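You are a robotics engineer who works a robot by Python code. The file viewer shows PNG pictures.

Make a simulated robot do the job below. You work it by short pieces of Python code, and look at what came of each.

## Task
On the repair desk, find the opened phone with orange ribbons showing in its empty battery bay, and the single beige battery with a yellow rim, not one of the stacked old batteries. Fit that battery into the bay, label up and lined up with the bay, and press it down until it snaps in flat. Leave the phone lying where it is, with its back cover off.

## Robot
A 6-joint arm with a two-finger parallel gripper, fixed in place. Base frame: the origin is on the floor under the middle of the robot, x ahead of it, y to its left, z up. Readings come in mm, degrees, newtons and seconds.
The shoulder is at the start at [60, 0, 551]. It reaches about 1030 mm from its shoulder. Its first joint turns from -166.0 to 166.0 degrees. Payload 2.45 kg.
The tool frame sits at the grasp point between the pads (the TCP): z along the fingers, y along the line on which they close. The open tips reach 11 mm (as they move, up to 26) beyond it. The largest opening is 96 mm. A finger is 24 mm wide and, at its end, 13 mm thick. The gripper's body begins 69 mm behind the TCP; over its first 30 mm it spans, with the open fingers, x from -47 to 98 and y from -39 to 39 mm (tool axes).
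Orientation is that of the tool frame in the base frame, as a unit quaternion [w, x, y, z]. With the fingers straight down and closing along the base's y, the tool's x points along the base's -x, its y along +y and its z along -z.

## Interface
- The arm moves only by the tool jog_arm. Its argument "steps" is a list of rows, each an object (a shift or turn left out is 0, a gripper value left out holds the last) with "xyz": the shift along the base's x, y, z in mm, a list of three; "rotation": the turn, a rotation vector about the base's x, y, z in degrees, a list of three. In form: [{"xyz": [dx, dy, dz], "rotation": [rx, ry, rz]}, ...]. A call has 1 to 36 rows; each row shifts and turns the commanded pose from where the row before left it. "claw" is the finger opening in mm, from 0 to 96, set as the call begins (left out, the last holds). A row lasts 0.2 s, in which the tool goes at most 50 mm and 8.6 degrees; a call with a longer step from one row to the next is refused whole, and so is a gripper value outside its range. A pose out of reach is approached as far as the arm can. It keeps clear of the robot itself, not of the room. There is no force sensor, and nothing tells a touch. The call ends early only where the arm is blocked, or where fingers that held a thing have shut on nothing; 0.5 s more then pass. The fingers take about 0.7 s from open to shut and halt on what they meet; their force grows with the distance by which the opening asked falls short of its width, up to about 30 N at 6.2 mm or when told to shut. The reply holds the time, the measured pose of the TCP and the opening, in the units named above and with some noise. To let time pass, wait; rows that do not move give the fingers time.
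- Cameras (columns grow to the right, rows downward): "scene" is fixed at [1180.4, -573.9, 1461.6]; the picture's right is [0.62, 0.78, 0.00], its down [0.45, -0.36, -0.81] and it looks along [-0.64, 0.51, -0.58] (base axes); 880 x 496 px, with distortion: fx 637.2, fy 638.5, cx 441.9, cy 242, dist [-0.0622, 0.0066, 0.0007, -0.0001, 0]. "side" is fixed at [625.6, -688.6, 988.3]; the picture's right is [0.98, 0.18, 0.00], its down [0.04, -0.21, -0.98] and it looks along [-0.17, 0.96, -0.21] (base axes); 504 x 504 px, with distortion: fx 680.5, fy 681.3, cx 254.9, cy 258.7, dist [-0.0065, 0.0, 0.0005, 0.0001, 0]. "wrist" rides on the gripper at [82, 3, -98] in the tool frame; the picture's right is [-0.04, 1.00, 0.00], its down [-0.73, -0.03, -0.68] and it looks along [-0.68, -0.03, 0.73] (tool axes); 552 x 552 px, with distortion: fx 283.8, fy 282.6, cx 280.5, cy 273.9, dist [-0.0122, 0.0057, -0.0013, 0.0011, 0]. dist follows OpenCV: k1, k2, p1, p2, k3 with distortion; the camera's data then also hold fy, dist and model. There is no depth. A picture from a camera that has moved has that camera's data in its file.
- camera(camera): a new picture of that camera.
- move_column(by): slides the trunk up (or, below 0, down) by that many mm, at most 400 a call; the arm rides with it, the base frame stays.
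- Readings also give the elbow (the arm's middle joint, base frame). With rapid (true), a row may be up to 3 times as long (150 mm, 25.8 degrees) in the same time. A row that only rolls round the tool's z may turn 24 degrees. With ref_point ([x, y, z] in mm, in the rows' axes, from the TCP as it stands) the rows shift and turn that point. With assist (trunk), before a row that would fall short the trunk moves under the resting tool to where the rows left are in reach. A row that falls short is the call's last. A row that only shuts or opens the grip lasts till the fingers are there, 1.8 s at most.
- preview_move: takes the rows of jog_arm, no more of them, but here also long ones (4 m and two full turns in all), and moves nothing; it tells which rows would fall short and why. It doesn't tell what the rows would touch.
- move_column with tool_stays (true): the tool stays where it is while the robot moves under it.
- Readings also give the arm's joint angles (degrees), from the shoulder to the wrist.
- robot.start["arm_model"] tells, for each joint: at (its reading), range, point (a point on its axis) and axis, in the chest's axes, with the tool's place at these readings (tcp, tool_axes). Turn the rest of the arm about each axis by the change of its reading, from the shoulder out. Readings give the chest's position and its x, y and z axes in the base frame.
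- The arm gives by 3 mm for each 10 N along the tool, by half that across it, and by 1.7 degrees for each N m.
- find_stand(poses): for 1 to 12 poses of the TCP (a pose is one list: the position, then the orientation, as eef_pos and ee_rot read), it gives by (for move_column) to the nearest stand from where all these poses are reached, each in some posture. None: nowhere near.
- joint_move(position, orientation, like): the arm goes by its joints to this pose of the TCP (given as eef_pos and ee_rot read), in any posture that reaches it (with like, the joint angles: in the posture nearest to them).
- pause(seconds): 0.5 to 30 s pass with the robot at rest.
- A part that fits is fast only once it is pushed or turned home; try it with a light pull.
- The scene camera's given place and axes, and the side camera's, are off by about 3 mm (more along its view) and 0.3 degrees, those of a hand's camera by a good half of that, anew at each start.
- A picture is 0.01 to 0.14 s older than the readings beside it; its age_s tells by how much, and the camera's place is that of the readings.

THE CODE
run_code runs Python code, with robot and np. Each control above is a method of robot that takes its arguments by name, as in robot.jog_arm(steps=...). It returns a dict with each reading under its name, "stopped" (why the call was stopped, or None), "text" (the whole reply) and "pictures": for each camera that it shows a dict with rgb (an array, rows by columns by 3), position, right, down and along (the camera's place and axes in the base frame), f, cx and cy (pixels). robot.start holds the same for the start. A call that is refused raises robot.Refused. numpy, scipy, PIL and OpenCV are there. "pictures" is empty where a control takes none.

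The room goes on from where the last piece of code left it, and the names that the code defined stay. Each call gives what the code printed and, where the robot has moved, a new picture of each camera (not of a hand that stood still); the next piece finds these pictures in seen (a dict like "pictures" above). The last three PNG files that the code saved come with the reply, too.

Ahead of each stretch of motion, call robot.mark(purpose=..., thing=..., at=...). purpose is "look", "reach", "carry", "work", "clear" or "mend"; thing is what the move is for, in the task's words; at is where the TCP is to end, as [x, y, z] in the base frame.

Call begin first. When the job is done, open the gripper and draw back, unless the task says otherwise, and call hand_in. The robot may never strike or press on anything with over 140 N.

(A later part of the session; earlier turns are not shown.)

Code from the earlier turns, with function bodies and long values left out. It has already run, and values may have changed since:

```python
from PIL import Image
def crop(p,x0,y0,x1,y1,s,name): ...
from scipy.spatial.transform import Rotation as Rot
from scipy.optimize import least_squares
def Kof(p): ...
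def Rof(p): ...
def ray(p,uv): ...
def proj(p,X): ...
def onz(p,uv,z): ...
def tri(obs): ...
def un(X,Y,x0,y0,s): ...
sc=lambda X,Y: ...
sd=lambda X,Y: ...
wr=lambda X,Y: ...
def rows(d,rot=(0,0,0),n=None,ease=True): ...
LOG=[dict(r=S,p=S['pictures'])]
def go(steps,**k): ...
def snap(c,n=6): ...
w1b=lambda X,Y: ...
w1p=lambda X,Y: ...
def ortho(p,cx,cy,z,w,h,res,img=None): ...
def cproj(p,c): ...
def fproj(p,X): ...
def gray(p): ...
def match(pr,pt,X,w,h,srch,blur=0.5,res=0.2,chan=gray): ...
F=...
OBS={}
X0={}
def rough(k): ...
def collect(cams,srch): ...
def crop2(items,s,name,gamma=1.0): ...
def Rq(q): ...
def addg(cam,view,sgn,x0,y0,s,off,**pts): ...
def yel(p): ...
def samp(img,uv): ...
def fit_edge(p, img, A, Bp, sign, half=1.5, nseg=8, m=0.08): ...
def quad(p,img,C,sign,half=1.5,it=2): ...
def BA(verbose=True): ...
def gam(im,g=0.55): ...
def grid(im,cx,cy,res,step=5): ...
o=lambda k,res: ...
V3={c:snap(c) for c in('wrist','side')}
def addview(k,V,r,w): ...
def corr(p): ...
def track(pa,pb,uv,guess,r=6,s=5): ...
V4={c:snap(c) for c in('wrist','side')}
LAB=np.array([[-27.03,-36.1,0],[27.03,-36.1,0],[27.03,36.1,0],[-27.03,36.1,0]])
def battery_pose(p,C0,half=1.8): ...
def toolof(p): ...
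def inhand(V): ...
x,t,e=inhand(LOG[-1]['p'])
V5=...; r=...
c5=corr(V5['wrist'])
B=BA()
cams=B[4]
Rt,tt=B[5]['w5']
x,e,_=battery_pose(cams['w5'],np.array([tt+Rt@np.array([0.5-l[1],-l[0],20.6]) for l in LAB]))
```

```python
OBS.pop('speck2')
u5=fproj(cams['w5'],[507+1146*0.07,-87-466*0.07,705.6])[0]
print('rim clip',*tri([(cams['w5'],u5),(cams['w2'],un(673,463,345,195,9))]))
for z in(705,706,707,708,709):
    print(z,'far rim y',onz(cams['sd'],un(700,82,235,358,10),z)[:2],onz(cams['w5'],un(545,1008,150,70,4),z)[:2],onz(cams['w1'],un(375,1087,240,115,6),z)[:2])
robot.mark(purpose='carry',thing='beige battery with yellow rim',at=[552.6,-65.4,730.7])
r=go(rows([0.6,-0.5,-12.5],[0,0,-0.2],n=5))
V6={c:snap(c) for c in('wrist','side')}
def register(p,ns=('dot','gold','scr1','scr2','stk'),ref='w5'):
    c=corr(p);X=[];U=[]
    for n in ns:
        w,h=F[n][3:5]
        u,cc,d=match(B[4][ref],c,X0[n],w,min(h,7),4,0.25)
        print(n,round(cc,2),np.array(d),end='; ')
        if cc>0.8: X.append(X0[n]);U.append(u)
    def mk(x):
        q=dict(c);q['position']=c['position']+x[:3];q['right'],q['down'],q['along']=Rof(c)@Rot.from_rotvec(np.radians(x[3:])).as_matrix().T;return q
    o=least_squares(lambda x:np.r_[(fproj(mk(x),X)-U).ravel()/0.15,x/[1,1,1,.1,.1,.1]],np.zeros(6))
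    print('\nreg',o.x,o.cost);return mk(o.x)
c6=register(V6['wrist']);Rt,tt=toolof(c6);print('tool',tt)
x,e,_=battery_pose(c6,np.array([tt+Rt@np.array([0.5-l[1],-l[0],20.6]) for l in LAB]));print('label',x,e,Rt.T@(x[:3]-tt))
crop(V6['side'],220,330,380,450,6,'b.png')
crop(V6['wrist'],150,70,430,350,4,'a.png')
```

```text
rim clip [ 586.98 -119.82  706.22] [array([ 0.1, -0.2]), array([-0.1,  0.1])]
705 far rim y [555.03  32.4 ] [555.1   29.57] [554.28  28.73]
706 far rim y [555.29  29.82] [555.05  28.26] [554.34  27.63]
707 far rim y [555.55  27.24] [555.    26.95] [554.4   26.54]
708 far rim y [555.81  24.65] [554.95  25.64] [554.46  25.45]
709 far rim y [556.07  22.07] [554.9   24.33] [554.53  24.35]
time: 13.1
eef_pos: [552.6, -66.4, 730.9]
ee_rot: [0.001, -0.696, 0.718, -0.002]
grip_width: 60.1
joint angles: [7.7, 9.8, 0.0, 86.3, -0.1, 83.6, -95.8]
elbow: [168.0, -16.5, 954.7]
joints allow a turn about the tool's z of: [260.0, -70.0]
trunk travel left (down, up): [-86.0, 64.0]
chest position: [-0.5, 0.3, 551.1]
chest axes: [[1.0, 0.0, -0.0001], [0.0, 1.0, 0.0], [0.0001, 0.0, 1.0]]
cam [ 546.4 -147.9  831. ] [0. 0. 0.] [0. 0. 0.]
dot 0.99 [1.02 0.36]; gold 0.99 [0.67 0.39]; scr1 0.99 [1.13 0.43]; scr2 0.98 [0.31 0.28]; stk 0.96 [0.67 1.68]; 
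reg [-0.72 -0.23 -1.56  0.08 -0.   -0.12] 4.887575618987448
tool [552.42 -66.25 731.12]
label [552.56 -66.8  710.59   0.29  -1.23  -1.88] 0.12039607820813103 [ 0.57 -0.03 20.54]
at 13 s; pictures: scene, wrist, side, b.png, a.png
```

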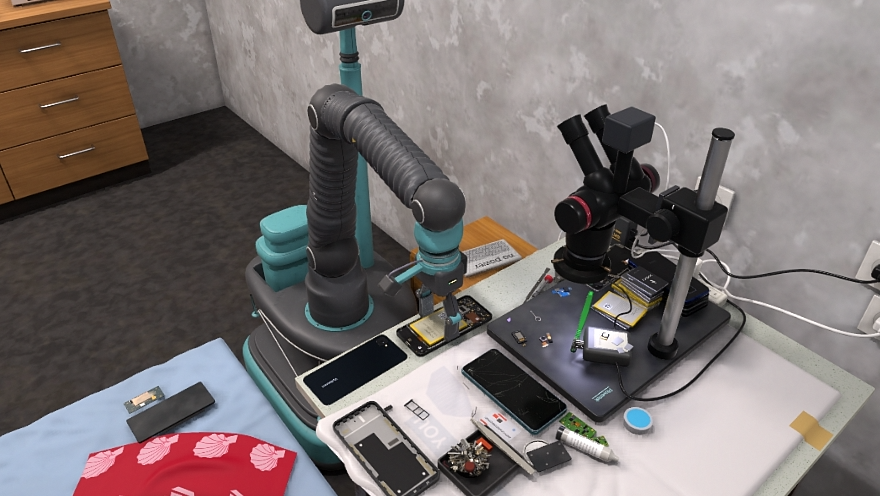

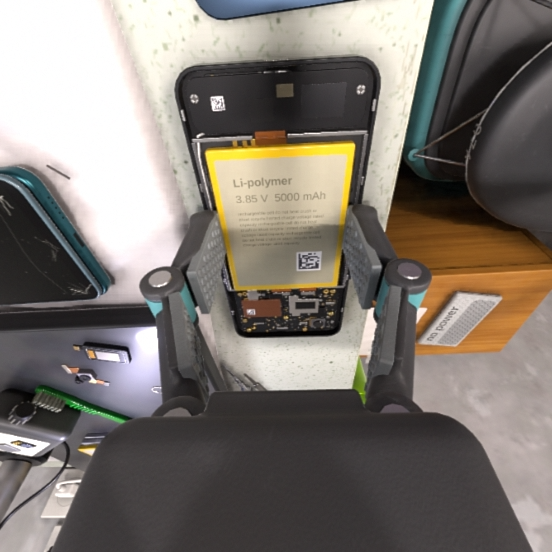

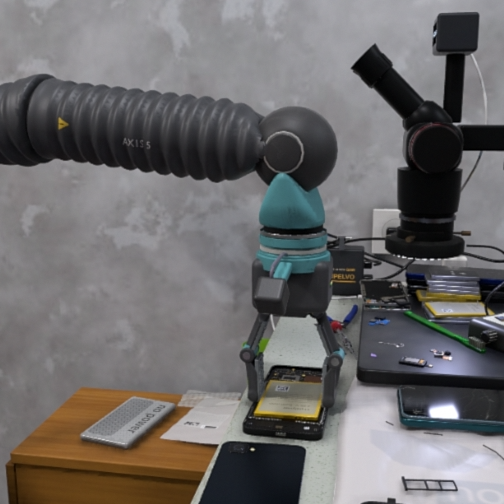

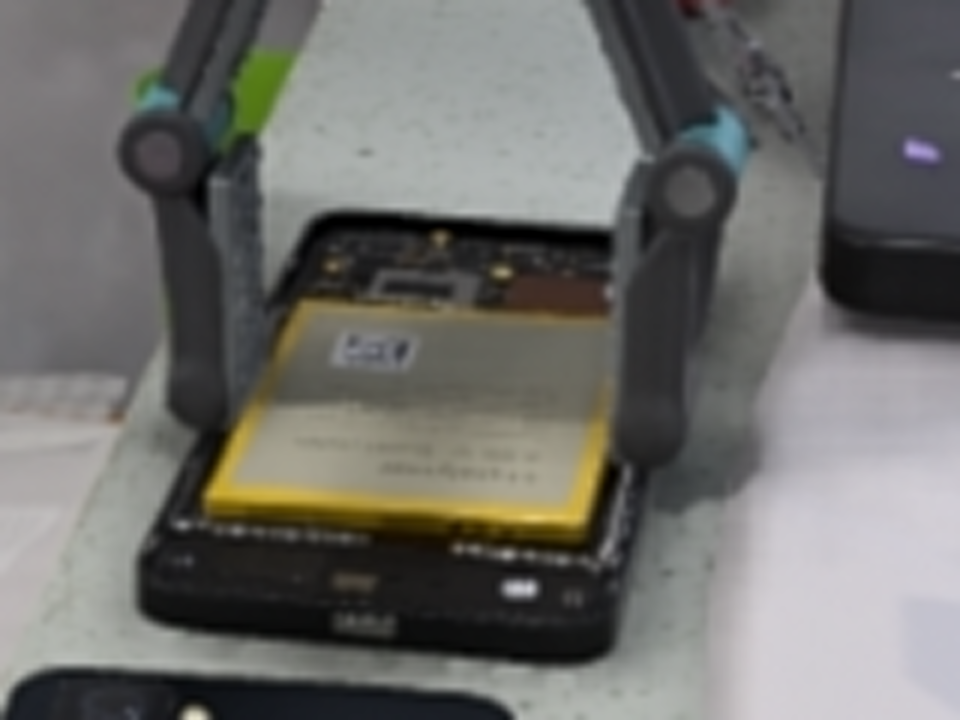

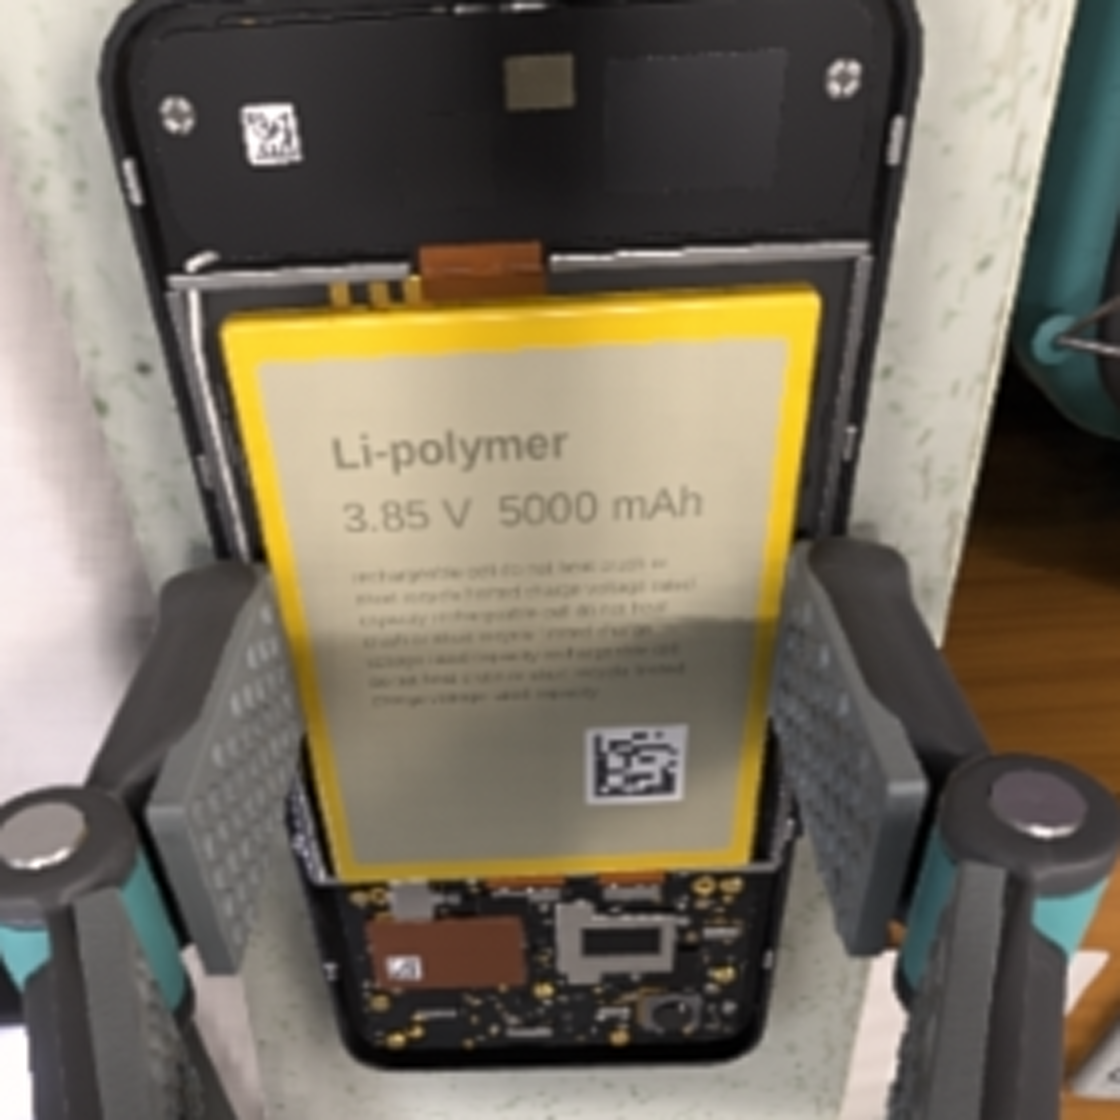

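```python
robot.mark(purpose='carry',thing='beige battery with yellow rim',at=[552.6,-65.3,729.7])
r=go(rows([0.1,0.9,-1.3],[0,0.2,0.1],n=2))
def state(p,zguess=None):
    c=register(p);Rt,tt=toolof(c);print('tool',tt)
    if zguess is None: C0=np.array([tt+Rt@np.array([0.5-l[1],-l[0],20.6]) for l in LAB])
    else: C0=Rot.from_rotvec(np.radians([0,0,-1.65])).apply(LAB)+[552.6,-65.8,zguess]
    x,e,_=battery_pose(c,C0);print('label',x,round(e,2),Rt.T@(x[:3]-tt));return c,x
c,x=state(snap('wrist'))
if abs(x[0]-552.6)<1 and abs(x[1]+65.8)<1.1:
    robot.mark(purpose='clear',thing='beige battery with yellow rim',at=[552.6,-65.3,729.7])
    r=go([dict(xyz=[0,0,0])],claw=68)
    V7={c:snap(c) for c in('wrist','side')}
    c7,x7=state(V7['wrist'],707.5)
    crop(V7['side'],220,330,380,450,6,'b.png')
    crop(V7['wrist'],150,70,430,350,4,'a.png')
```

```text
time: 14.1
eef_pos: [553.1, -65.5, 731.0]
ee_rot: [-0.002, -0.698, 0.716, -0.001]
grip_width: 60.1
joint angles: [7.4, 10.1, 0.0, 86.1, -0.2, 83.9, -95.9]
elbow: [172.7, -16.3, 955.6]
joints allow a turn about the tool's z of: [260.0, -70.0]
trunk travel left (down, up): [-86.0, 64.0]
chest position: [-0.6, 0.3, 551.1]
chest axes: [[1.0, -0.0001, 0.0001], [0.0001, 1.0, -0.0001], [-0.0001, 0.0001, 1.0]]
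cam [ 548.  -147.2  828.9] [0. 0. 0.] [0. 0. 0.]
dot 0.99 [0.54 0.5 ]; gold 0.99 [0.5  0.49]; scr1 0.98 [0.49 0.61]; scr2 1.0 [0.59 0.41]; stk 0.96 [0.14 0.15]; 
reg [-0.54 -0.64  0.18  0.06  0.02 -0.13] 3.0293871382930986
tool [552.8  -66.03 730.61]
label [552.76 -66.6  710.06   0.23  -0.72  -1.51] 0.11 [ 0.56 -0.03 20.55]
time: 15.2
eef_pos: [552.8, -65.3, 729.1]
ee_rot: [-0.002, -0.698, 0.716, -0.001]
grip_width: 68.1
joint angles: [7.4, 10.1, 0.0, 86.3, -0.2, 83.7, -95.9]
elbow: [169.9, -14.3, 955.3]
joints allow a turn about the tool's z of: [260.0, -70.0]
trunk travel left (down, up): [-86.0, 64.0]
chest position: [-0.6, 0.3, 551.0]
chest axes: [[1.0, 0.0001, -0.0001], [-0.0001, 1.0, -0.0001], [0.0001, 0.0001, 1.0]]
cam [ 548.  -146.3  828.3] [0. 0. 0.] [0. 0. 0.]
dot 0.99 [0.58 1.16]; gold 0.98 [0.28 1.26]; scr1 0.99 [0.55 1.25]; scr2 0.99 [0.32 1.21]; stk 0.97 [0.5  1.52]; 
reg [-0.35 -1.24 -0.51  0.05  0.02  0.01] 6.534903521824953
tool [552.88 -65.87 729.2 ]
label [552.87 -66.58 706.07  -0.28   0.22  -1.49] 0.04 [ 0.66 -0.06 23.13]
at 15 s; pictures: scene, wrist, side, b.png, a.png
```

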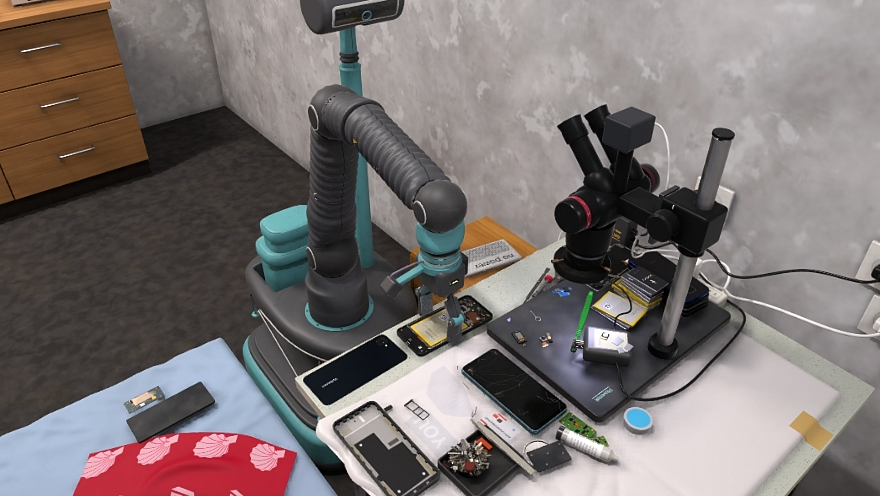

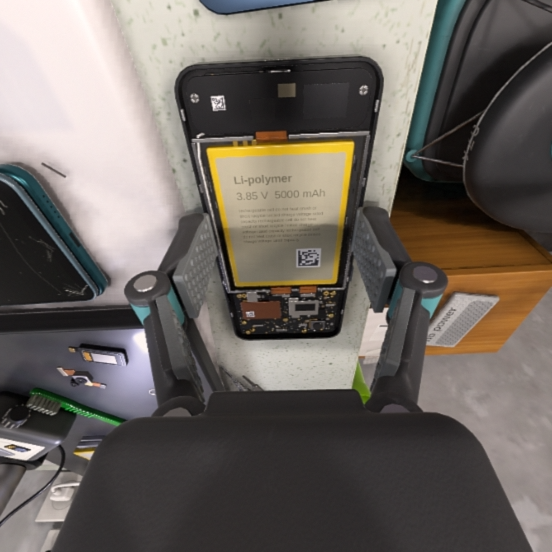

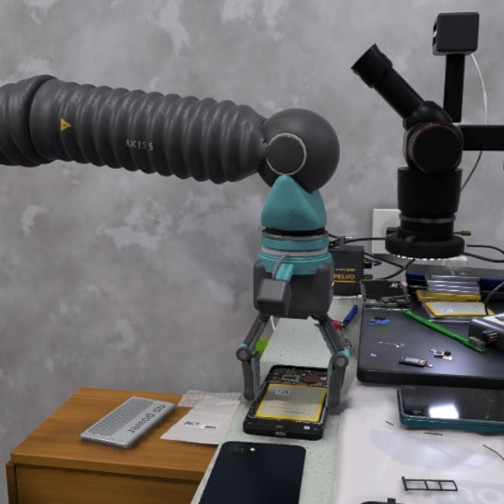

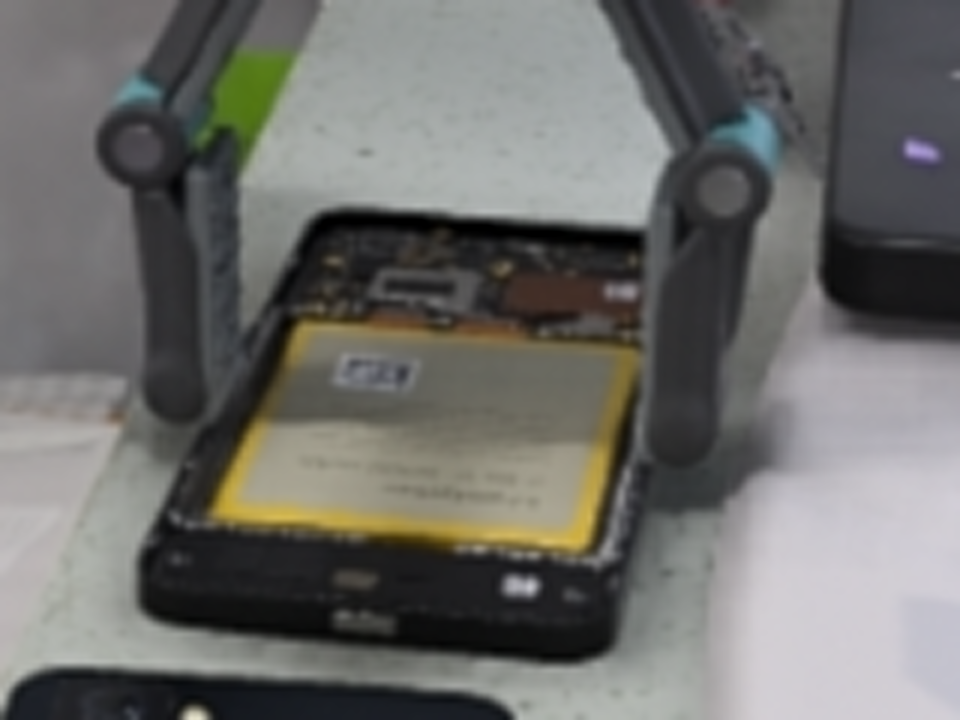

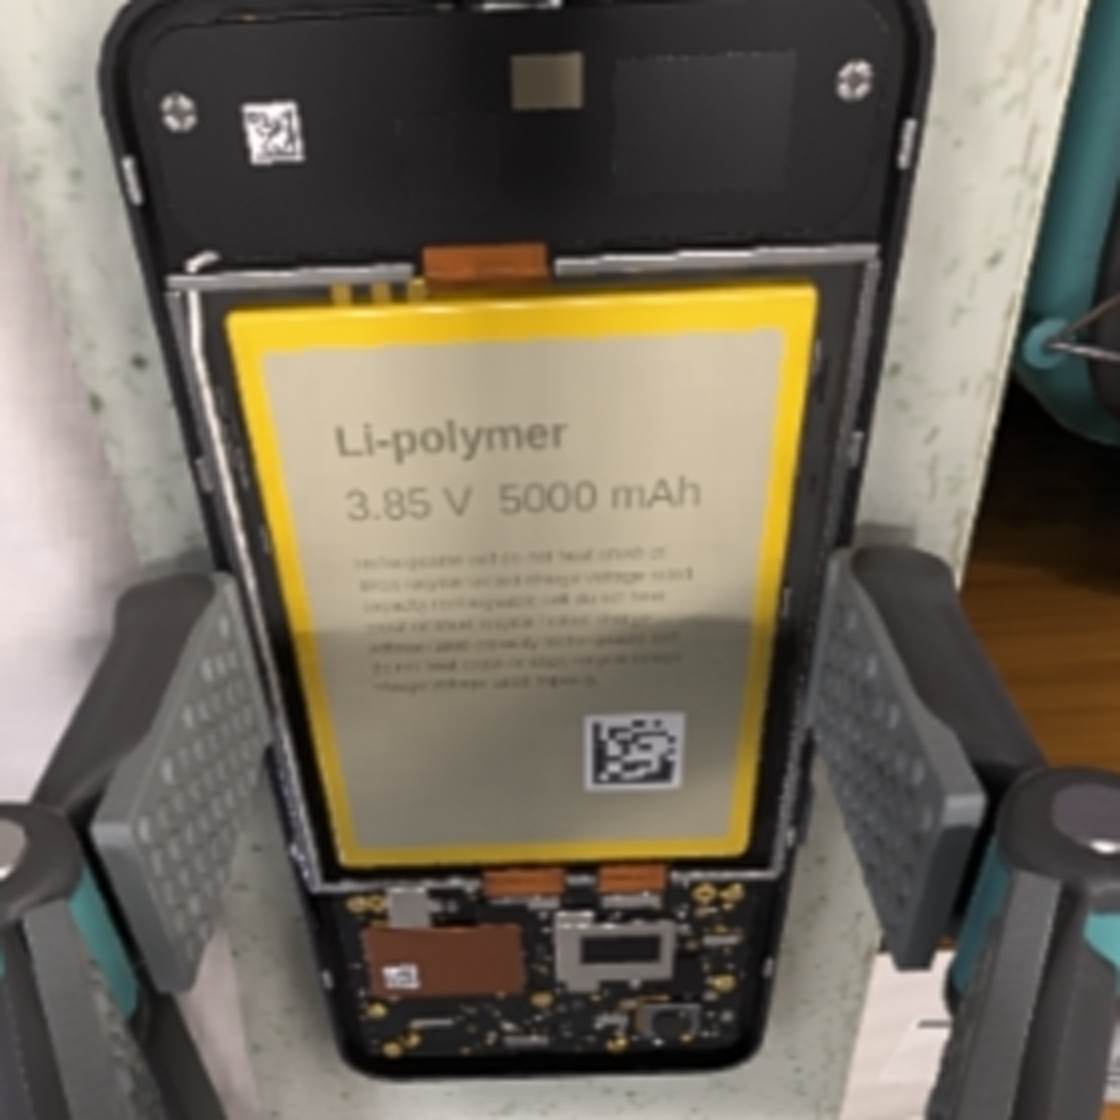

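```python
robot.mark(purpose='reach',thing='battery in the bay',at=[552.8,-66,736])
r=robot.jog_arm(steps=rows([0,-0.3,7],n=1));print(r['eef_pos'])
r=robot.jog_arm(steps=[dict(xyz=[0,0,0])],claw=24);print(r['eef_pos'],r['grip_width'])
V8={c:snap(c) for c in('wrist','side')}
robot.mark(purpose='work',thing='press the battery into the bay',at=[552.8,-66,731])
r=go([dict(xyz=[0,0,-d]) for d in(2,2.5,2.5,2,2,1.3)]+[dict(xyz=[0,0,0])]*2)
V9={c:snap(c) for c in('wrist','side')}
for V in(V8,V9):
    c=register(V['wrist']);print('tool',toolof(c)[1])
crop2([(V8['side'],235,350,110,100),(V9['side'],235,350,110,100)],6,'b.png')
crop2([(V8['wrist'],170,60,220,290),(V9['wrist'],170,60,220,290)],3,'a.png')
```

```text
[552.2, -65.2, 736.6]
[552.4, -65.2, 736.2] 24.3
cam [ 547.8 -146.6  835.6] [0. 0. 0.] [0. 0. 0.]
time: 18.9
eef_pos: [551.3, -66.5, 733.1]
ee_rot: [0.0, -0.698, 0.716, -0.001]
grip_width: 24.3
joint angles: [7.6, 9.9, 0.0, 86.0, 0.0, 84.1, -96.1]
elbow: [169.9, -15.8, 952.8]
joints allow a turn about the tool's z of: [260.0, -70.0]
trunk travel left (down, up): [-86.0, 64.0]
chest position: [-1.0, 0.4, 551.1]
chest axes: [[1.0, 0.0001, 0.001], [-0.0001, 1.0, -0.0002], [-0.001, 0.0002, 1.0]]
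cam [ 546.3 -147.1  832.7] [0. 0. 0.] [0. 0. 0.]
dot 0.99 [0.98 1.8 ]; gold 0.99 [0.78 1.8 ]; scr1 0.99 [0.99 1.78]; scr2 0.99 [0.58 1.76]; stk 0.78 [0.85 3.4 ]; 
reg [-0.76 -1.54 -0.86 -0.04  0.02 -0.02] 2.3560563063685254
tool [552.33 -66.6  736.05]
dot 0.98 [0.69 1.5 ]; gold 0.99 [0.47 1.62]; scr1 0.99 [0.71 1.57]; scr2 0.99 [0.23 1.54]; stk 0.96 [0.76 2.59]; 
reg [-0.45 -1.33 -0.98 -0.02  0.    0.01] 3.9952181585614985
tool [551.44 -66.49 733.36]
at 19 s; pictures: scene, wrist, side, b.png, a.png
```

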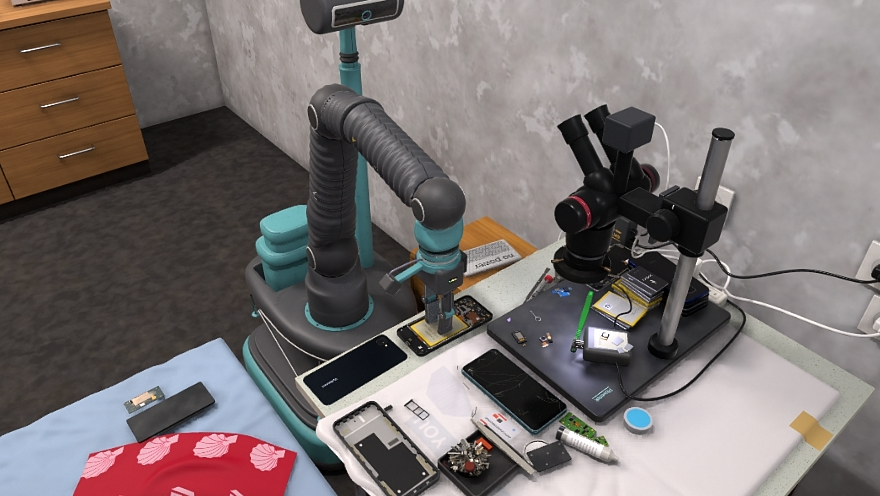

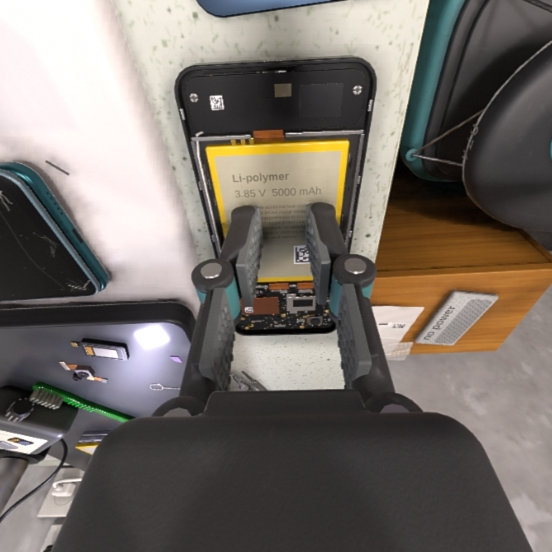

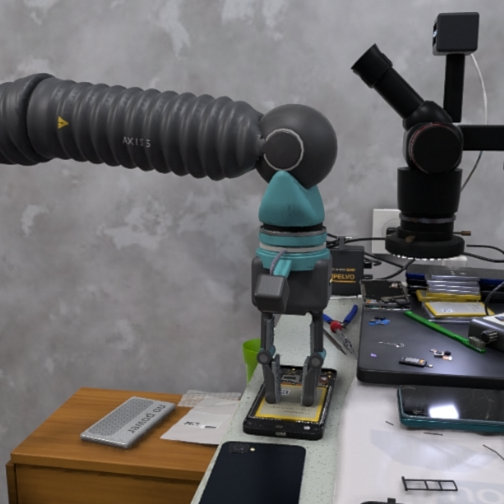

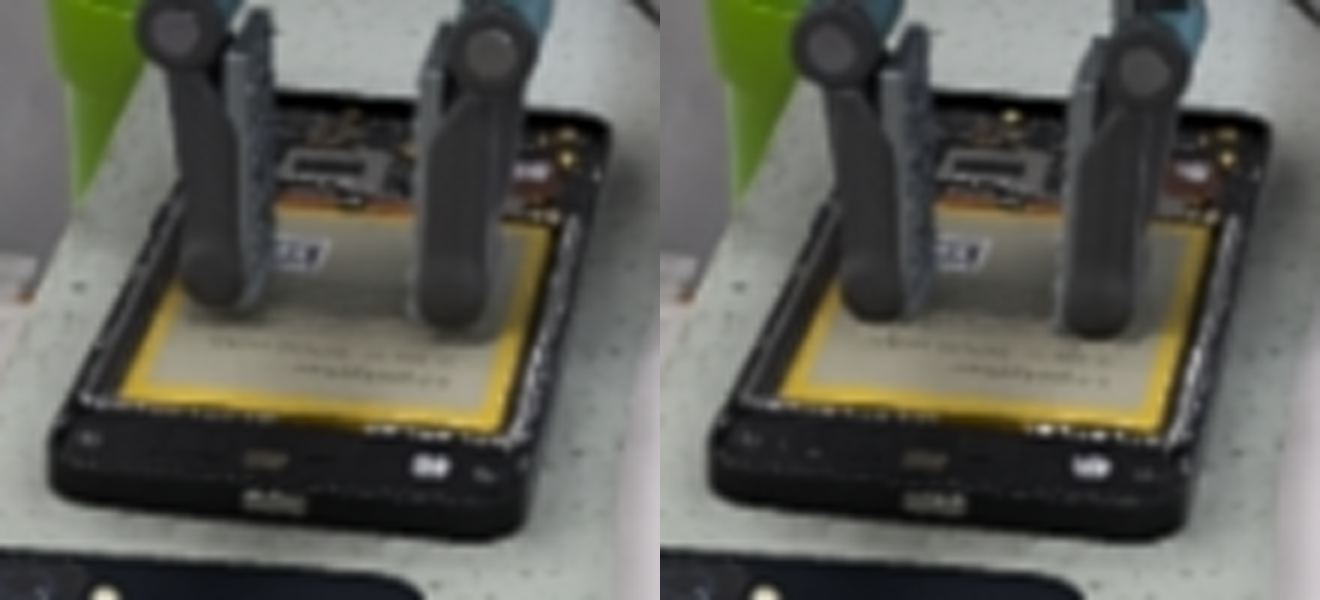

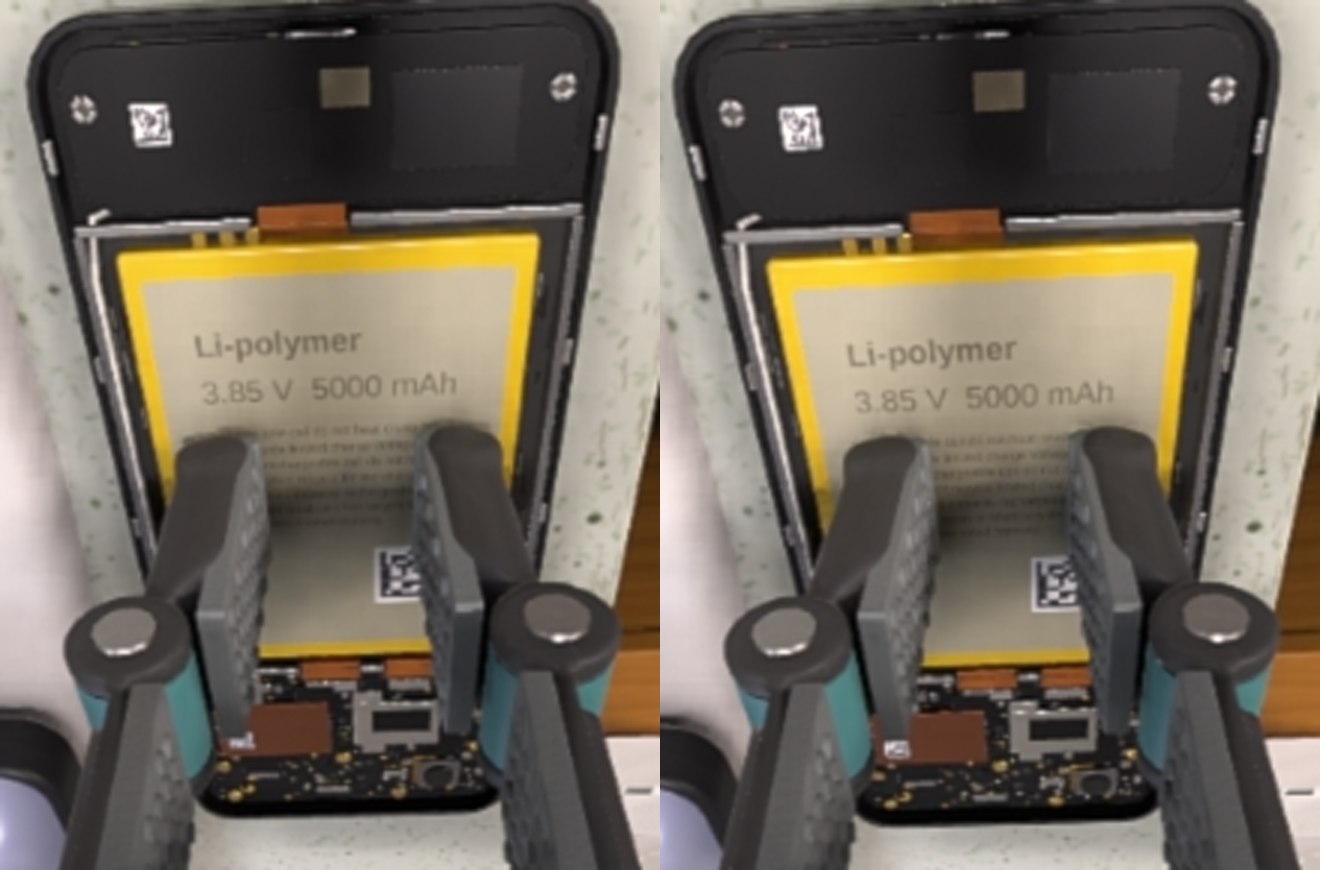

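```python
ref=B[4]['w3']
Xl=np.mean([X0[f'L{i}'] for i in range(4)],0)
def shifted(p,d):
    q=dict(p);q['position']=p['position']+d;return q
def rotcam(p,ang,c0,c1):
    R=Rot.from_rotvec(np.radians([0,0,ang])).as_matrix();q=dict(p)
    q['position']=R@(p['position']-c0)+c1;q['right'],q['down'],q['along']=Rof(p)@R.T;return q
cen=np.array([552.64,-65.8,706.1])
rv=rotcam(ref,-1.65,Xl,cen)
for name,V in(('rel',V7),('before',V8),('press',V9)):
    c=register(V['wrist'])
    for off,w,h in(((12,-26,0),22,8),((-12,-18.5,0),22,7),((13,-18.5,0),18,7)):
        X=cen+Rot.from_rotvec(np.radians([0,0,-1.65])).apply(off)
        u,cc,d=match(rv,c,X,w,h,2.5,0.25);u2,c2,d2=match(rv,{**B[4]['sd'],'rgb':V['side']['rgb']},X,w,h,3.5,0.7)
        print(name,off,round(cc,2),np.array(d),round(c2,2),np.array(d2),tri([(c,u),(B[4]['sd'],u2)])[0]-X)
ims=[grid(gam(ortho(register(V['wrist']),552,-100,706,84,36,0.07),0.8),552,-100,0.07) for V in(V8,V9)]
Image.fromarray(np.vstack(ims)).save('a.png')
```

```text
dot 0.99 [0.58 1.16]; gold 0.98 [0.28 1.26]; scr1 0.99 [0.55 1.25]; scr2 0.99 [0.32 1.21]; stk 0.97 [0.5  1.52]; 
reg [-0.35 -1.24 -0.51  0.05  0.02  0.01] 6.534903521824953
rel (12, -26, 0) 0.63 [ 0.25 -0.64] 0.69 [-5.68 -0.48] [-2.72 -2.24  1.69]
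rel (-12, -18.5, 0) 0.69 [ 0.21 -0.7 ] 0.56 [ 0.07 -0.54] [ 0.16 -0.76  0.1 ]
rel (13, -18.5, 0) 0.44 [ 0.22 -0.69] 0.23 [ 0.18 -0.44] [ 0.21 -0.75  0.14]
dot 0.99 [0.98 1.8 ]; gold 0.99 [0.78 1.8 ]; scr1 0.99 [0.99 1.78]; scr2 0.99 [0.58 1.76]; stk 0.78 [0.85 3.4 ]; 
reg [-0.76 -1.54 -0.86 -0.04  0.02 -0.02] 2.3560563063685254
before (12, -26, 0) 0.58 [ 0.2  -0.66] 0.66 [-5.56 -0.42] [-2.68 -2.13  1.62]
before (-12, -18.5, 0) 0.66 [ 0.21 -0.71] 0.6 [ 0.13 -0.22] [ 0.22 -0.85  0.29]
before (13, -18.5, 0) 0.47 [ 0.15 -0.64] 0.56 [0.4  0.52] [ 0.31 -0.83  0.55]
dot 0.98 [0.69 1.5 ]; gold 0.99 [0.47 1.62]; scr1 0.99 [0.71 1.57]; scr2 0.99 [0.23 1.54]; stk 0.96 [0.76 2.59]; 
reg [-0.45 -1.33 -0.98 -0.02  0.    0.01] 3.9952181585614985
press (12, -26, 0) 0.55 [ 0.21 -0.32] 0.58 [-4.91 -0.3 ] [-2.37 -1.69  1.43]
press (-12, -18.5, 0) 0.68 [ 0.15 -0.36] 0.58 [ 0.49 -0.28] [ 0.32 -0.34  0.01]
press (13, -18.5, 0) 0.57 [ 0.2  -0.32] 0.49 [0.22 0.25] [ 0.23 -0.44  0.29]
dot 0.99 [0.98 1.8 ]; gold 0.99 [0.78 1.8 ]; scr1 0.99 [0.99 1.78]; scr2 0.99 [0.58 1.76]; stk 0.78 [0.85 3.4 ]; 
reg [-0.76 -1.54 -0.86 -0.04  0.02 -0.02] 2.3560563063685254
dot 0.98 [0.69 1.5 ]; gold 0.99 [0.47 1.62]; scr1 0.99 [0.71 1.57]; scr2 0.99 [0.23 1.54]; stk 0.96 [0.76 2.59]; 
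reg [-0.45 -1.33 -0.98 -0.02  0.    0.01] 3.9952181585614985
at 19 s; pictures: a.png
```

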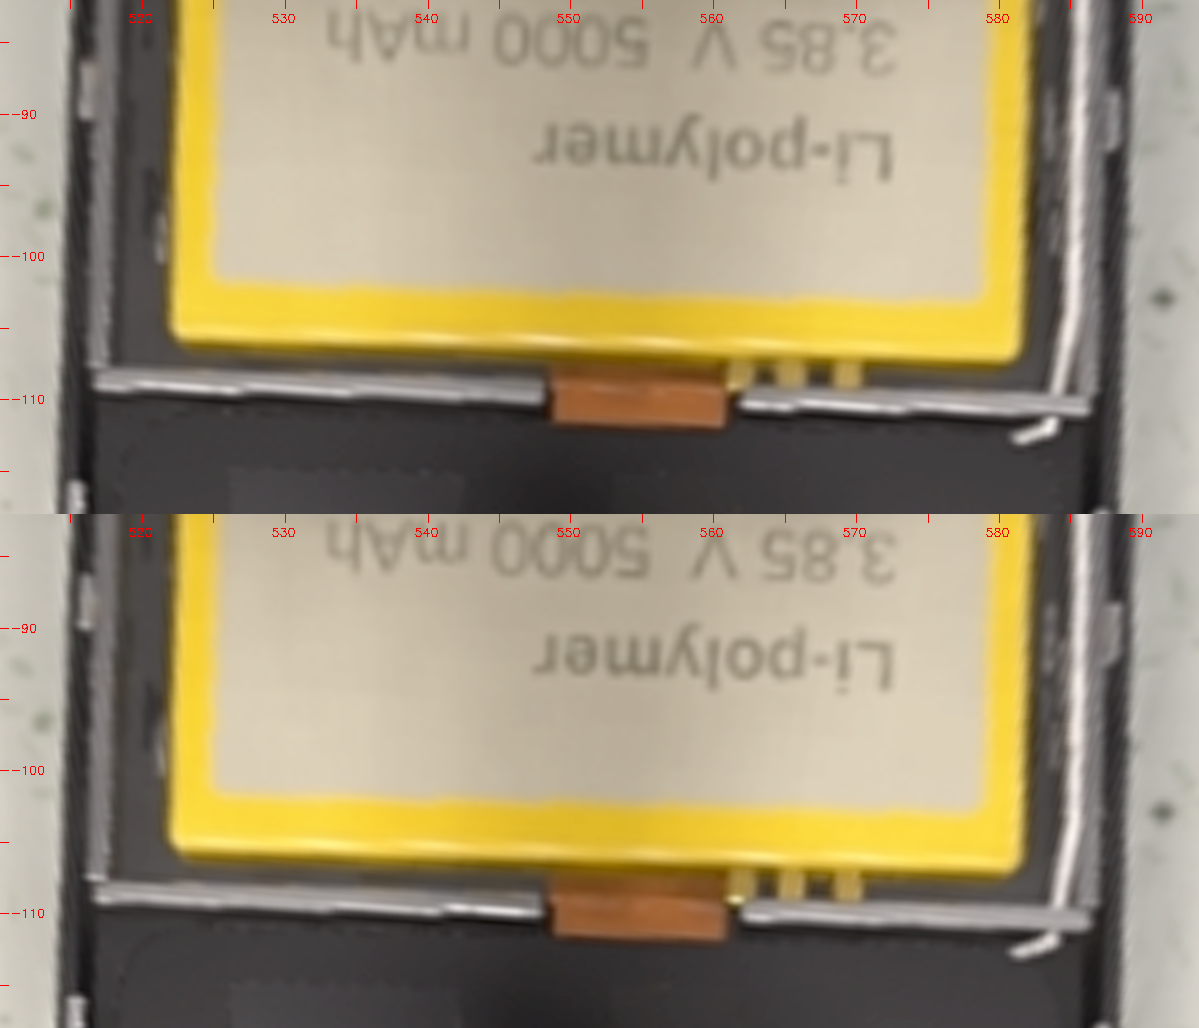

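```python
robot.mark(purpose='work',thing='press the battery into the bay',at=[552,-66,733.3])
r=go([dict(xyz=[0,0,-2]),dict(xyz=[0,0,0]),dict(xyz=[0,0,0]),dict(xyz=[0,0,5]),dict(xyz=[0,0,4.8])])
V10={c:snap(c) for c in('wrist','side')}
c8=register(V8['wrist'])
def relmove(V):
    c=register(V['wrist']);print('tool',toolof(c)[1])
    for off,w,h in(((12,-26,0),22,8),((-12,-18.5,0),22,7),((13,-18.5,0),18,7),((-9.5,19,0),7,16)):
        X=cen+Rot.from_rotvec(np.radians([0,0,-1.65])).apply(off)
        u,cc,d=match(c8,c,X,w,h,3,0.3);print('battery',off,round(cc,2),np.array(d))
    for X in([593,-101,699.3],[511,-94,699.3]):
        u,cc,d=match(c8,c,np.array(X),5,7,3,0.3);print('desk',round(cc,2),np.array(d))
relmove(V9);relmove(V10)
```

```text
time: 20.2
eef_pos: [551.5, -66.3, 733.6]
ee_rot: [0.0, -0.698, 0.716, -0.001]
grip_width: 23.5
joint angles: [7.6, 9.9, 0.0, 85.8, -0.1, 84.3, -96.1]
elbow: [169.9, -15.8, 952.8]
joints allow a turn about the tool's z of: [260.0, -70.0]
trunk travel left (down, up): [-86.0, 64.0]
chest position: [-0.6, 0.4, 550.7]
chest axes: [[1.0, -0.0001, 0.0001], [0.0001, 1.0, -0.0001], [-0.0001, 0.0001, 1.0]]
cam [ 546.7 -146.9  833.2] [0. 0. 0.] [0. 0. 0.]
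dot 0.99 [0.98 1.8 ]; gold 0.99 [0.78 1.8 ]; scr1 0.99 [0.99 1.78]; scr2 0.99 [0.58 1.76]; stk 0.78 [0.85 3.4 ]; 
reg [-0.76 -1.54 -0.86 -0.04  0.02 -0.02] 2.3560563063685254
dot 0.98 [0.69 1.5 ]; gold 0.99 [0.47 1.62]; scr1 0.99 [0.71 1.57]; scr2 0.99 [0.23 1.54]; stk 0.96 [0.76 2.59]; 
reg [-0.45 -1.33 -0.98 -0.02  0.    0.01] 3.9952181585614985
tool [551.44 -66.49 733.36]
battery (12, -26, 0) 0.98 [-0.01  0.32]
battery (-12, -18.5, 0) 0.96 [-0.05  0.29]
battery (13, -18.5, 0) 0.96 [0.06 0.27]
battery (-9.5, 19, 0) 0.96 [-0.04  0.46]
desk 0.98 [0.13 0.07]
desk 1.0 [0.03 0.08]
dot 0.99 [0.92 1.54]; gold 0.99 [0.67 1.6 ]; scr1 0.99 [0.95 1.56]; scr2 0.99 [0.4  1.57]; stk 0.96 [1.03 2.89]; 
reg [-0.63 -1.24 -1.13 -0.06  0.01  0.02] 2.780595219158781
tool [551.5  -66.28 733.64]
battery (12, -26, 0) 0.99 [-0.03  0.57]
battery (-12, -18.5, 0) 0.96 [-0.09  0.53]
battery (13, -18.5, 0) 0.95 [0.03 0.51]
battery (-9.5, 19, 0) 0.95 [-0.07  0.73]
desk 0.98 [0.1  0.09]
desk 1.0 [0.02 0.09]
at 20 s; pictures: scene, wrist, side
```

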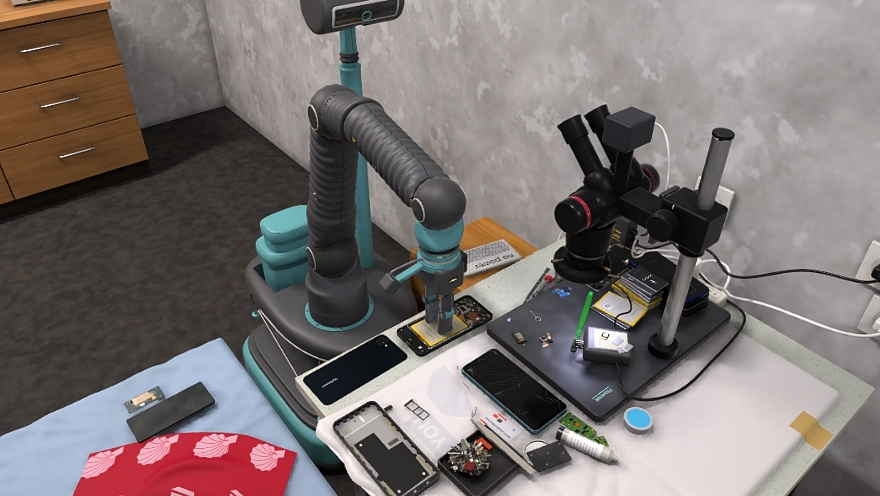

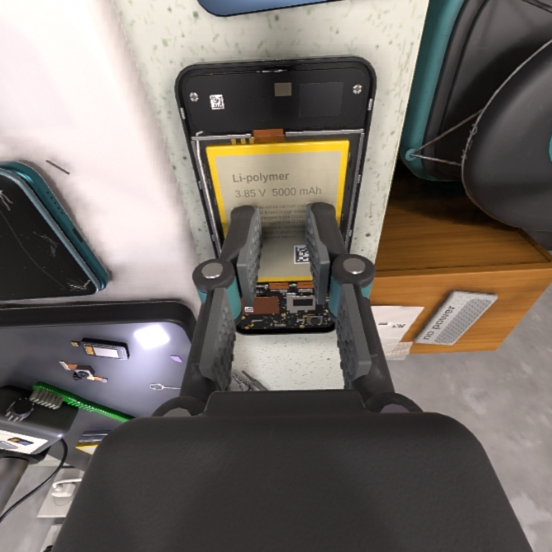

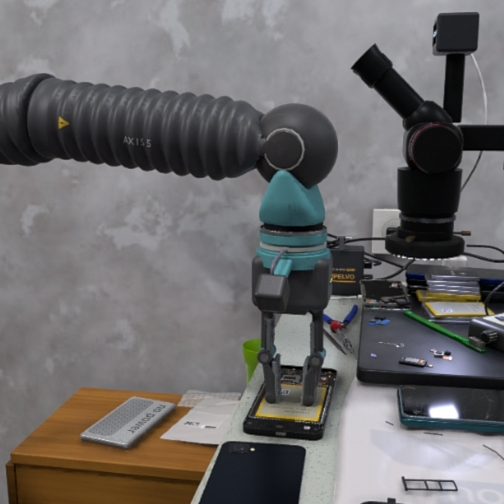

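```python
robot.mark(purpose='work',thing='light pull on the battery to check that it is fast',at=[551.5,-64.3,733.5])
r=go([dict(xyz=[0,1,0]),dict(xyz=[0,1,0])])
V11={c:snap(c) for c in('wrist','side')}
relmove(V11)
```

```text
time: 21.0
eef_pos: [552.4, -64.5, 732.9]
ee_rot: [0.0, -0.698, 0.716, -0.002]
grip_width: 23.5
joint angles: [7.4, 9.8, 0.0, 85.9, -0.1, 84.2, -95.9]
elbow: [169.2, -13.6, 955.2]
joints allow a turn about the tool's z of: [260.0, -70.0]
trunk travel left (down, up): [-86.0, 64.0]
chest position: [-0.6, 0.3, 551.1]
chest axes: [[1.0, -0.0003, 0.0001], [0.0003, 1.0, 0.0], [-0.0001, 0.0, 1.0]]
cam [ 546.3 -144.2  833.6] [0. 0. 0.] [0. 0. 0.]
dot 0.99 [0.59 3.83]; gold 0.99 [0.3  3.87]; scr1 1.0 [0.63 3.82]; scr2 0.99 [0.04 3.83]; stk 0.76 [ 0.73 11.05]; 
reg [-0.29 -3.45 -1.19 -0.08  0.01  0.01] 7.747708964275906
tool [551.83 -65.96 733.86]
battery (12, -26, 0) 0.99 [-0.03  0.93]
battery (-12, -18.5, 0) 0.97 [-0.13  0.93]
battery (13, -18.5, 0) 0.94 [0.01 0.91]
battery (-9.5, 19, 0) 0.95 [-0.06  1.15]
desk 0.98 [ 0.1  -0.84]
desk 1.0 [ 0.04 -0.87]
at 21 s; pictures: scene, wrist, side
```

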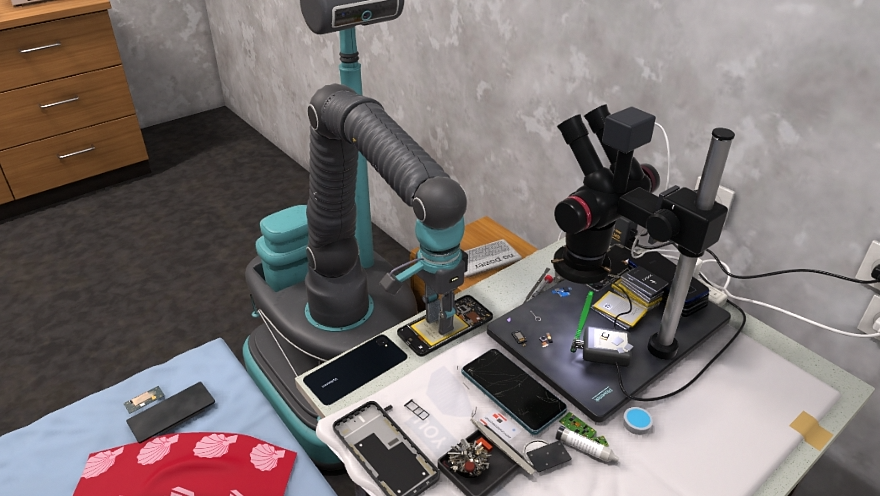

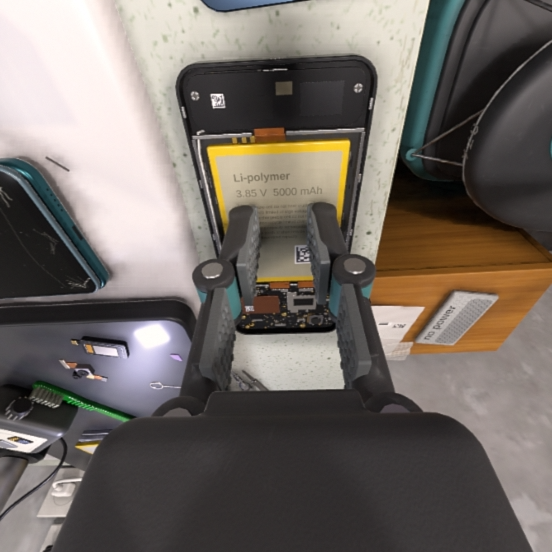

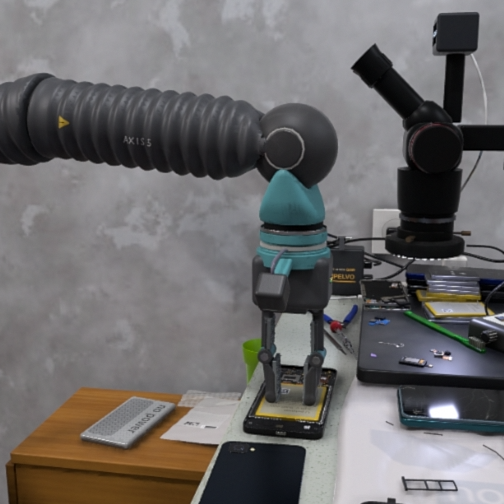

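```python
robot.mark(purpose='clear',thing='battery in the bay',at=[552.5,-64,745])
r=go(rows([0,0,13],n=2))
V12={c:snap(c) for c in('wrist','side')}
relmove(V12)
```

```text
time: 21.9
eef_pos: [552.1, -64.1, 745.0]
ee_rot: [0.0, -0.698, 0.716, -0.001]
grip_width: 23.5
joint angles: [7.4, 9.8, 0.0, 84.2, -0.1, 85.8, -95.9]
elbow: [169.2, -13.6, 955.2]
joints allow a turn about the tool's z of: [260.0, -70.0]
trunk travel left (down, up): [-86.0, 64.0]
chest position: [-0.6, 0.3, 551.0]
chest axes: [[1.0, 0.0002, -0.0001], [-0.0002, 1.0, -0.0001], [0.0001, 0.0001, 1.0]]
cam [ 546.5 -144.5  843.7] [0. 0. 0.] [0. 0. 0.]
dot 0.98 [0.3  3.03]; gold 0.99 [0.29 3.11]; scr1 0.98 [0.31 3.11]; scr2 0.99 [0.19 3.01]; stk 0.66 [ 0.2  -4.68]; 
reg [-0.27 -2.86 -0.24 -0.07  0.   -0.04] 6.158622859727565
tool [551.88 -65.64 744.93]
battery (12, -26, 0) 0.99 [-0.05  0.92]
battery (-12, -18.5, 0) 0.96 [-0.18  0.89]
battery (13, -18.5, 0) 0.93 [-0.04  0.88]
battery (-9.5, 19, 0) 0.91 [-0.12  1.14]
desk 0.98 [-0.05 -0.84]
desk 0.99 [ 0.19 -0.86]
at 22 s; pictures: scene, wrist, side
```

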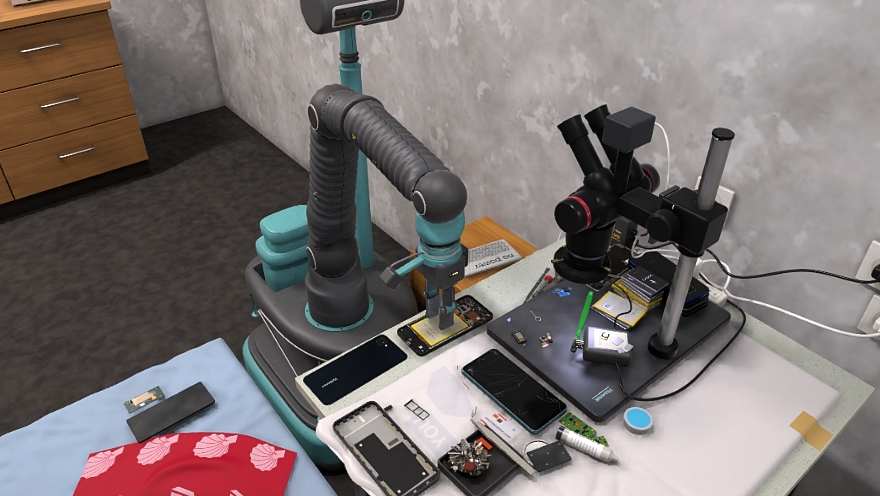

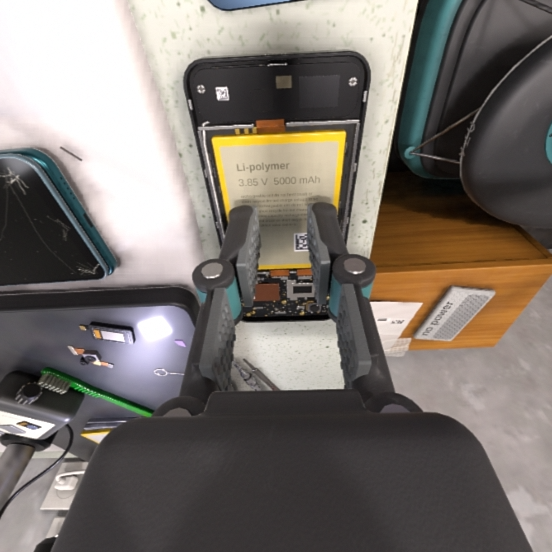

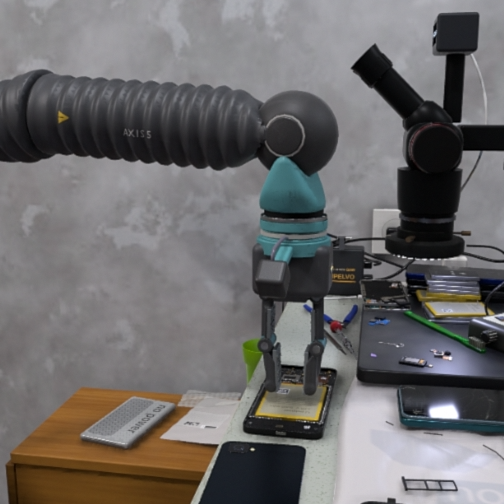

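```python
c7=register(V7['wrist'])
Rz=Rot.from_rotvec(np.radians([0,0,-1.65]))
PH=[(X0['dot'],8,8),(X0['gold'],9,7),(X0['scr1'],6,6),(X0['scr2'],6,6),(X0['chip'],14,14),(np.array([562,-4,705.0]),12,20),(np.array([555,-111,706.]),18,3.5)]
BT=[((12,-26),22,8),((-12,-18.5),20,6),((13,-18.5),16,6),((-9.5,19),6,16),((25.5,-35),6,6),((-25.5,-35),6,6)]
def dense(V):
    c=register(V['wrist']);X=[];U=[]
    for x,w,h in PH:
        u,cc,d=match(c7,c,x,w,h,2,0.3)
        if cc>0.85:X.append(x);U.append(u)
    def mk(x):
        q=dict(c);q['position']=c['position']+x[:3];q['right'],q['down'],q['along']=Rof(c)@Rot.from_rotvec(np.radians(x[3:])).as_matrix().T;return q
    o=least_squares(lambda x:np.r_[(fproj(mk(x),X)-U).ravel()/0.1,x/[2,2,2,.2,.2,.2]],np.zeros(6));c2=mk(o.x);n=len(X)
    X=[];U=[]
    for off,w,h in BT:
        x=cen+Rz.apply([*off,0]);u,cc,d=match(c7,c2,x,w,h,2,0.3,chan=yel if w==6 and h==6 else gray)
        if cc>0.85:X.append(x-cen);U.append(u)
    o2=least_squares(lambda x:(fproj(c2,cen+x[:3]+Rot.from_rotvec(np.radians(x[3:])).apply(X))-U).ravel()/0.1,np.zeros(6))
    print('>>>',n,round(o.cost,1),len(X),'battery change since release',o2.x,round(o2.cost,1))
for V in(V8,V9,V10,V11,V12): dense(V)
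crop2([(V7['side'],235,360,110,90),(V12['side'],235,360,110,90)],7,'b.png')
```

```text
dot 0.99 [0.58 1.16]; gold 0.98 [0.28 1.26]; scr1 0.99 [0.55 1.25]; scr2 0.99 [0.32 1.21]; stk 0.97 [0.5  1.52]; 
reg [-0.35 -1.24 -0.51  0.05  0.02  0.01] 6.534903521824953
dot 0.99 [0.98 1.8 ]; gold 0.99 [0.78 1.8 ]; scr1 0.99 [0.99 1.78]; scr2 0.99 [0.58 1.76]; stk 0.78 [0.85 3.4 ]; 
reg [-0.76 -1.54 -0.86 -0.04  0.02 -0.02] 2.3560563063685254
>>> 7 14.3 5 battery change since release [ 0.14  0.07 -0.13 -0.3  -0.43 -0.34] 2.6
dot 0.98 [0.69 1.5 ]; gold 0.99 [0.47 1.62]; scr1 0.99 [0.71 1.57]; scr2 0.99 [0.23 1.54]; stk 0.96 [0.76 2.59]; 
reg [-0.45 -1.33 -0.98 -0.02  0.    0.01] 3.9952181585614985
>>> 7 14.9 4 battery change since release [ 0.21  0.1   0.7   0.56 -2.07 -0.79] 0.4
dot 0.99 [0.92 1.54]; gold 0.99 [0.67 1.6 ]; scr1 0.99 [0.95 1.56]; scr2 0.99 [0.4  1.57]; stk 0.96 [1.03 2.89]; 
reg [-0.63 -1.24 -1.13 -0.06  0.01  0.02] 2.780595219158781
>>> 7 17.8 4 battery change since release [ 0.14  0.38  0.57  0.3  -1.48 -0.62] 0.6
dot 0.99 [0.59 3.83]; gold 0.99 [0.3  3.87]; scr1 1.0 [0.63 3.82]; scr2 0.99 [0.04 3.83]; stk 0.76 [ 0.73 11.05]; 
reg [-0.29 -3.45 -1.19 -0.08  0.01  0.01] 7.747708964275906
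>>> 7 13.6 5 battery change since release [-0.    0.65  0.59 -0.26 -0.82 -0.35] 0.9
dot 0.98 [0.3  3.03]; gold 0.99 [0.29 3.11]; scr1 0.98 [0.31 3.11]; scr2 0.99 [0.19 3.01]; stk 0.66 [ 0.2  -4.68]; 
reg [-0.27 -2.86 -0.24 -0.07  0.   -0.04] 6.158622859727565
>>> 7 13.4 6 battery change since release [-0.12  0.71  0.51 -0.14  0.06 -0.01] 1.0
at 22 s; pictures: b.png
```

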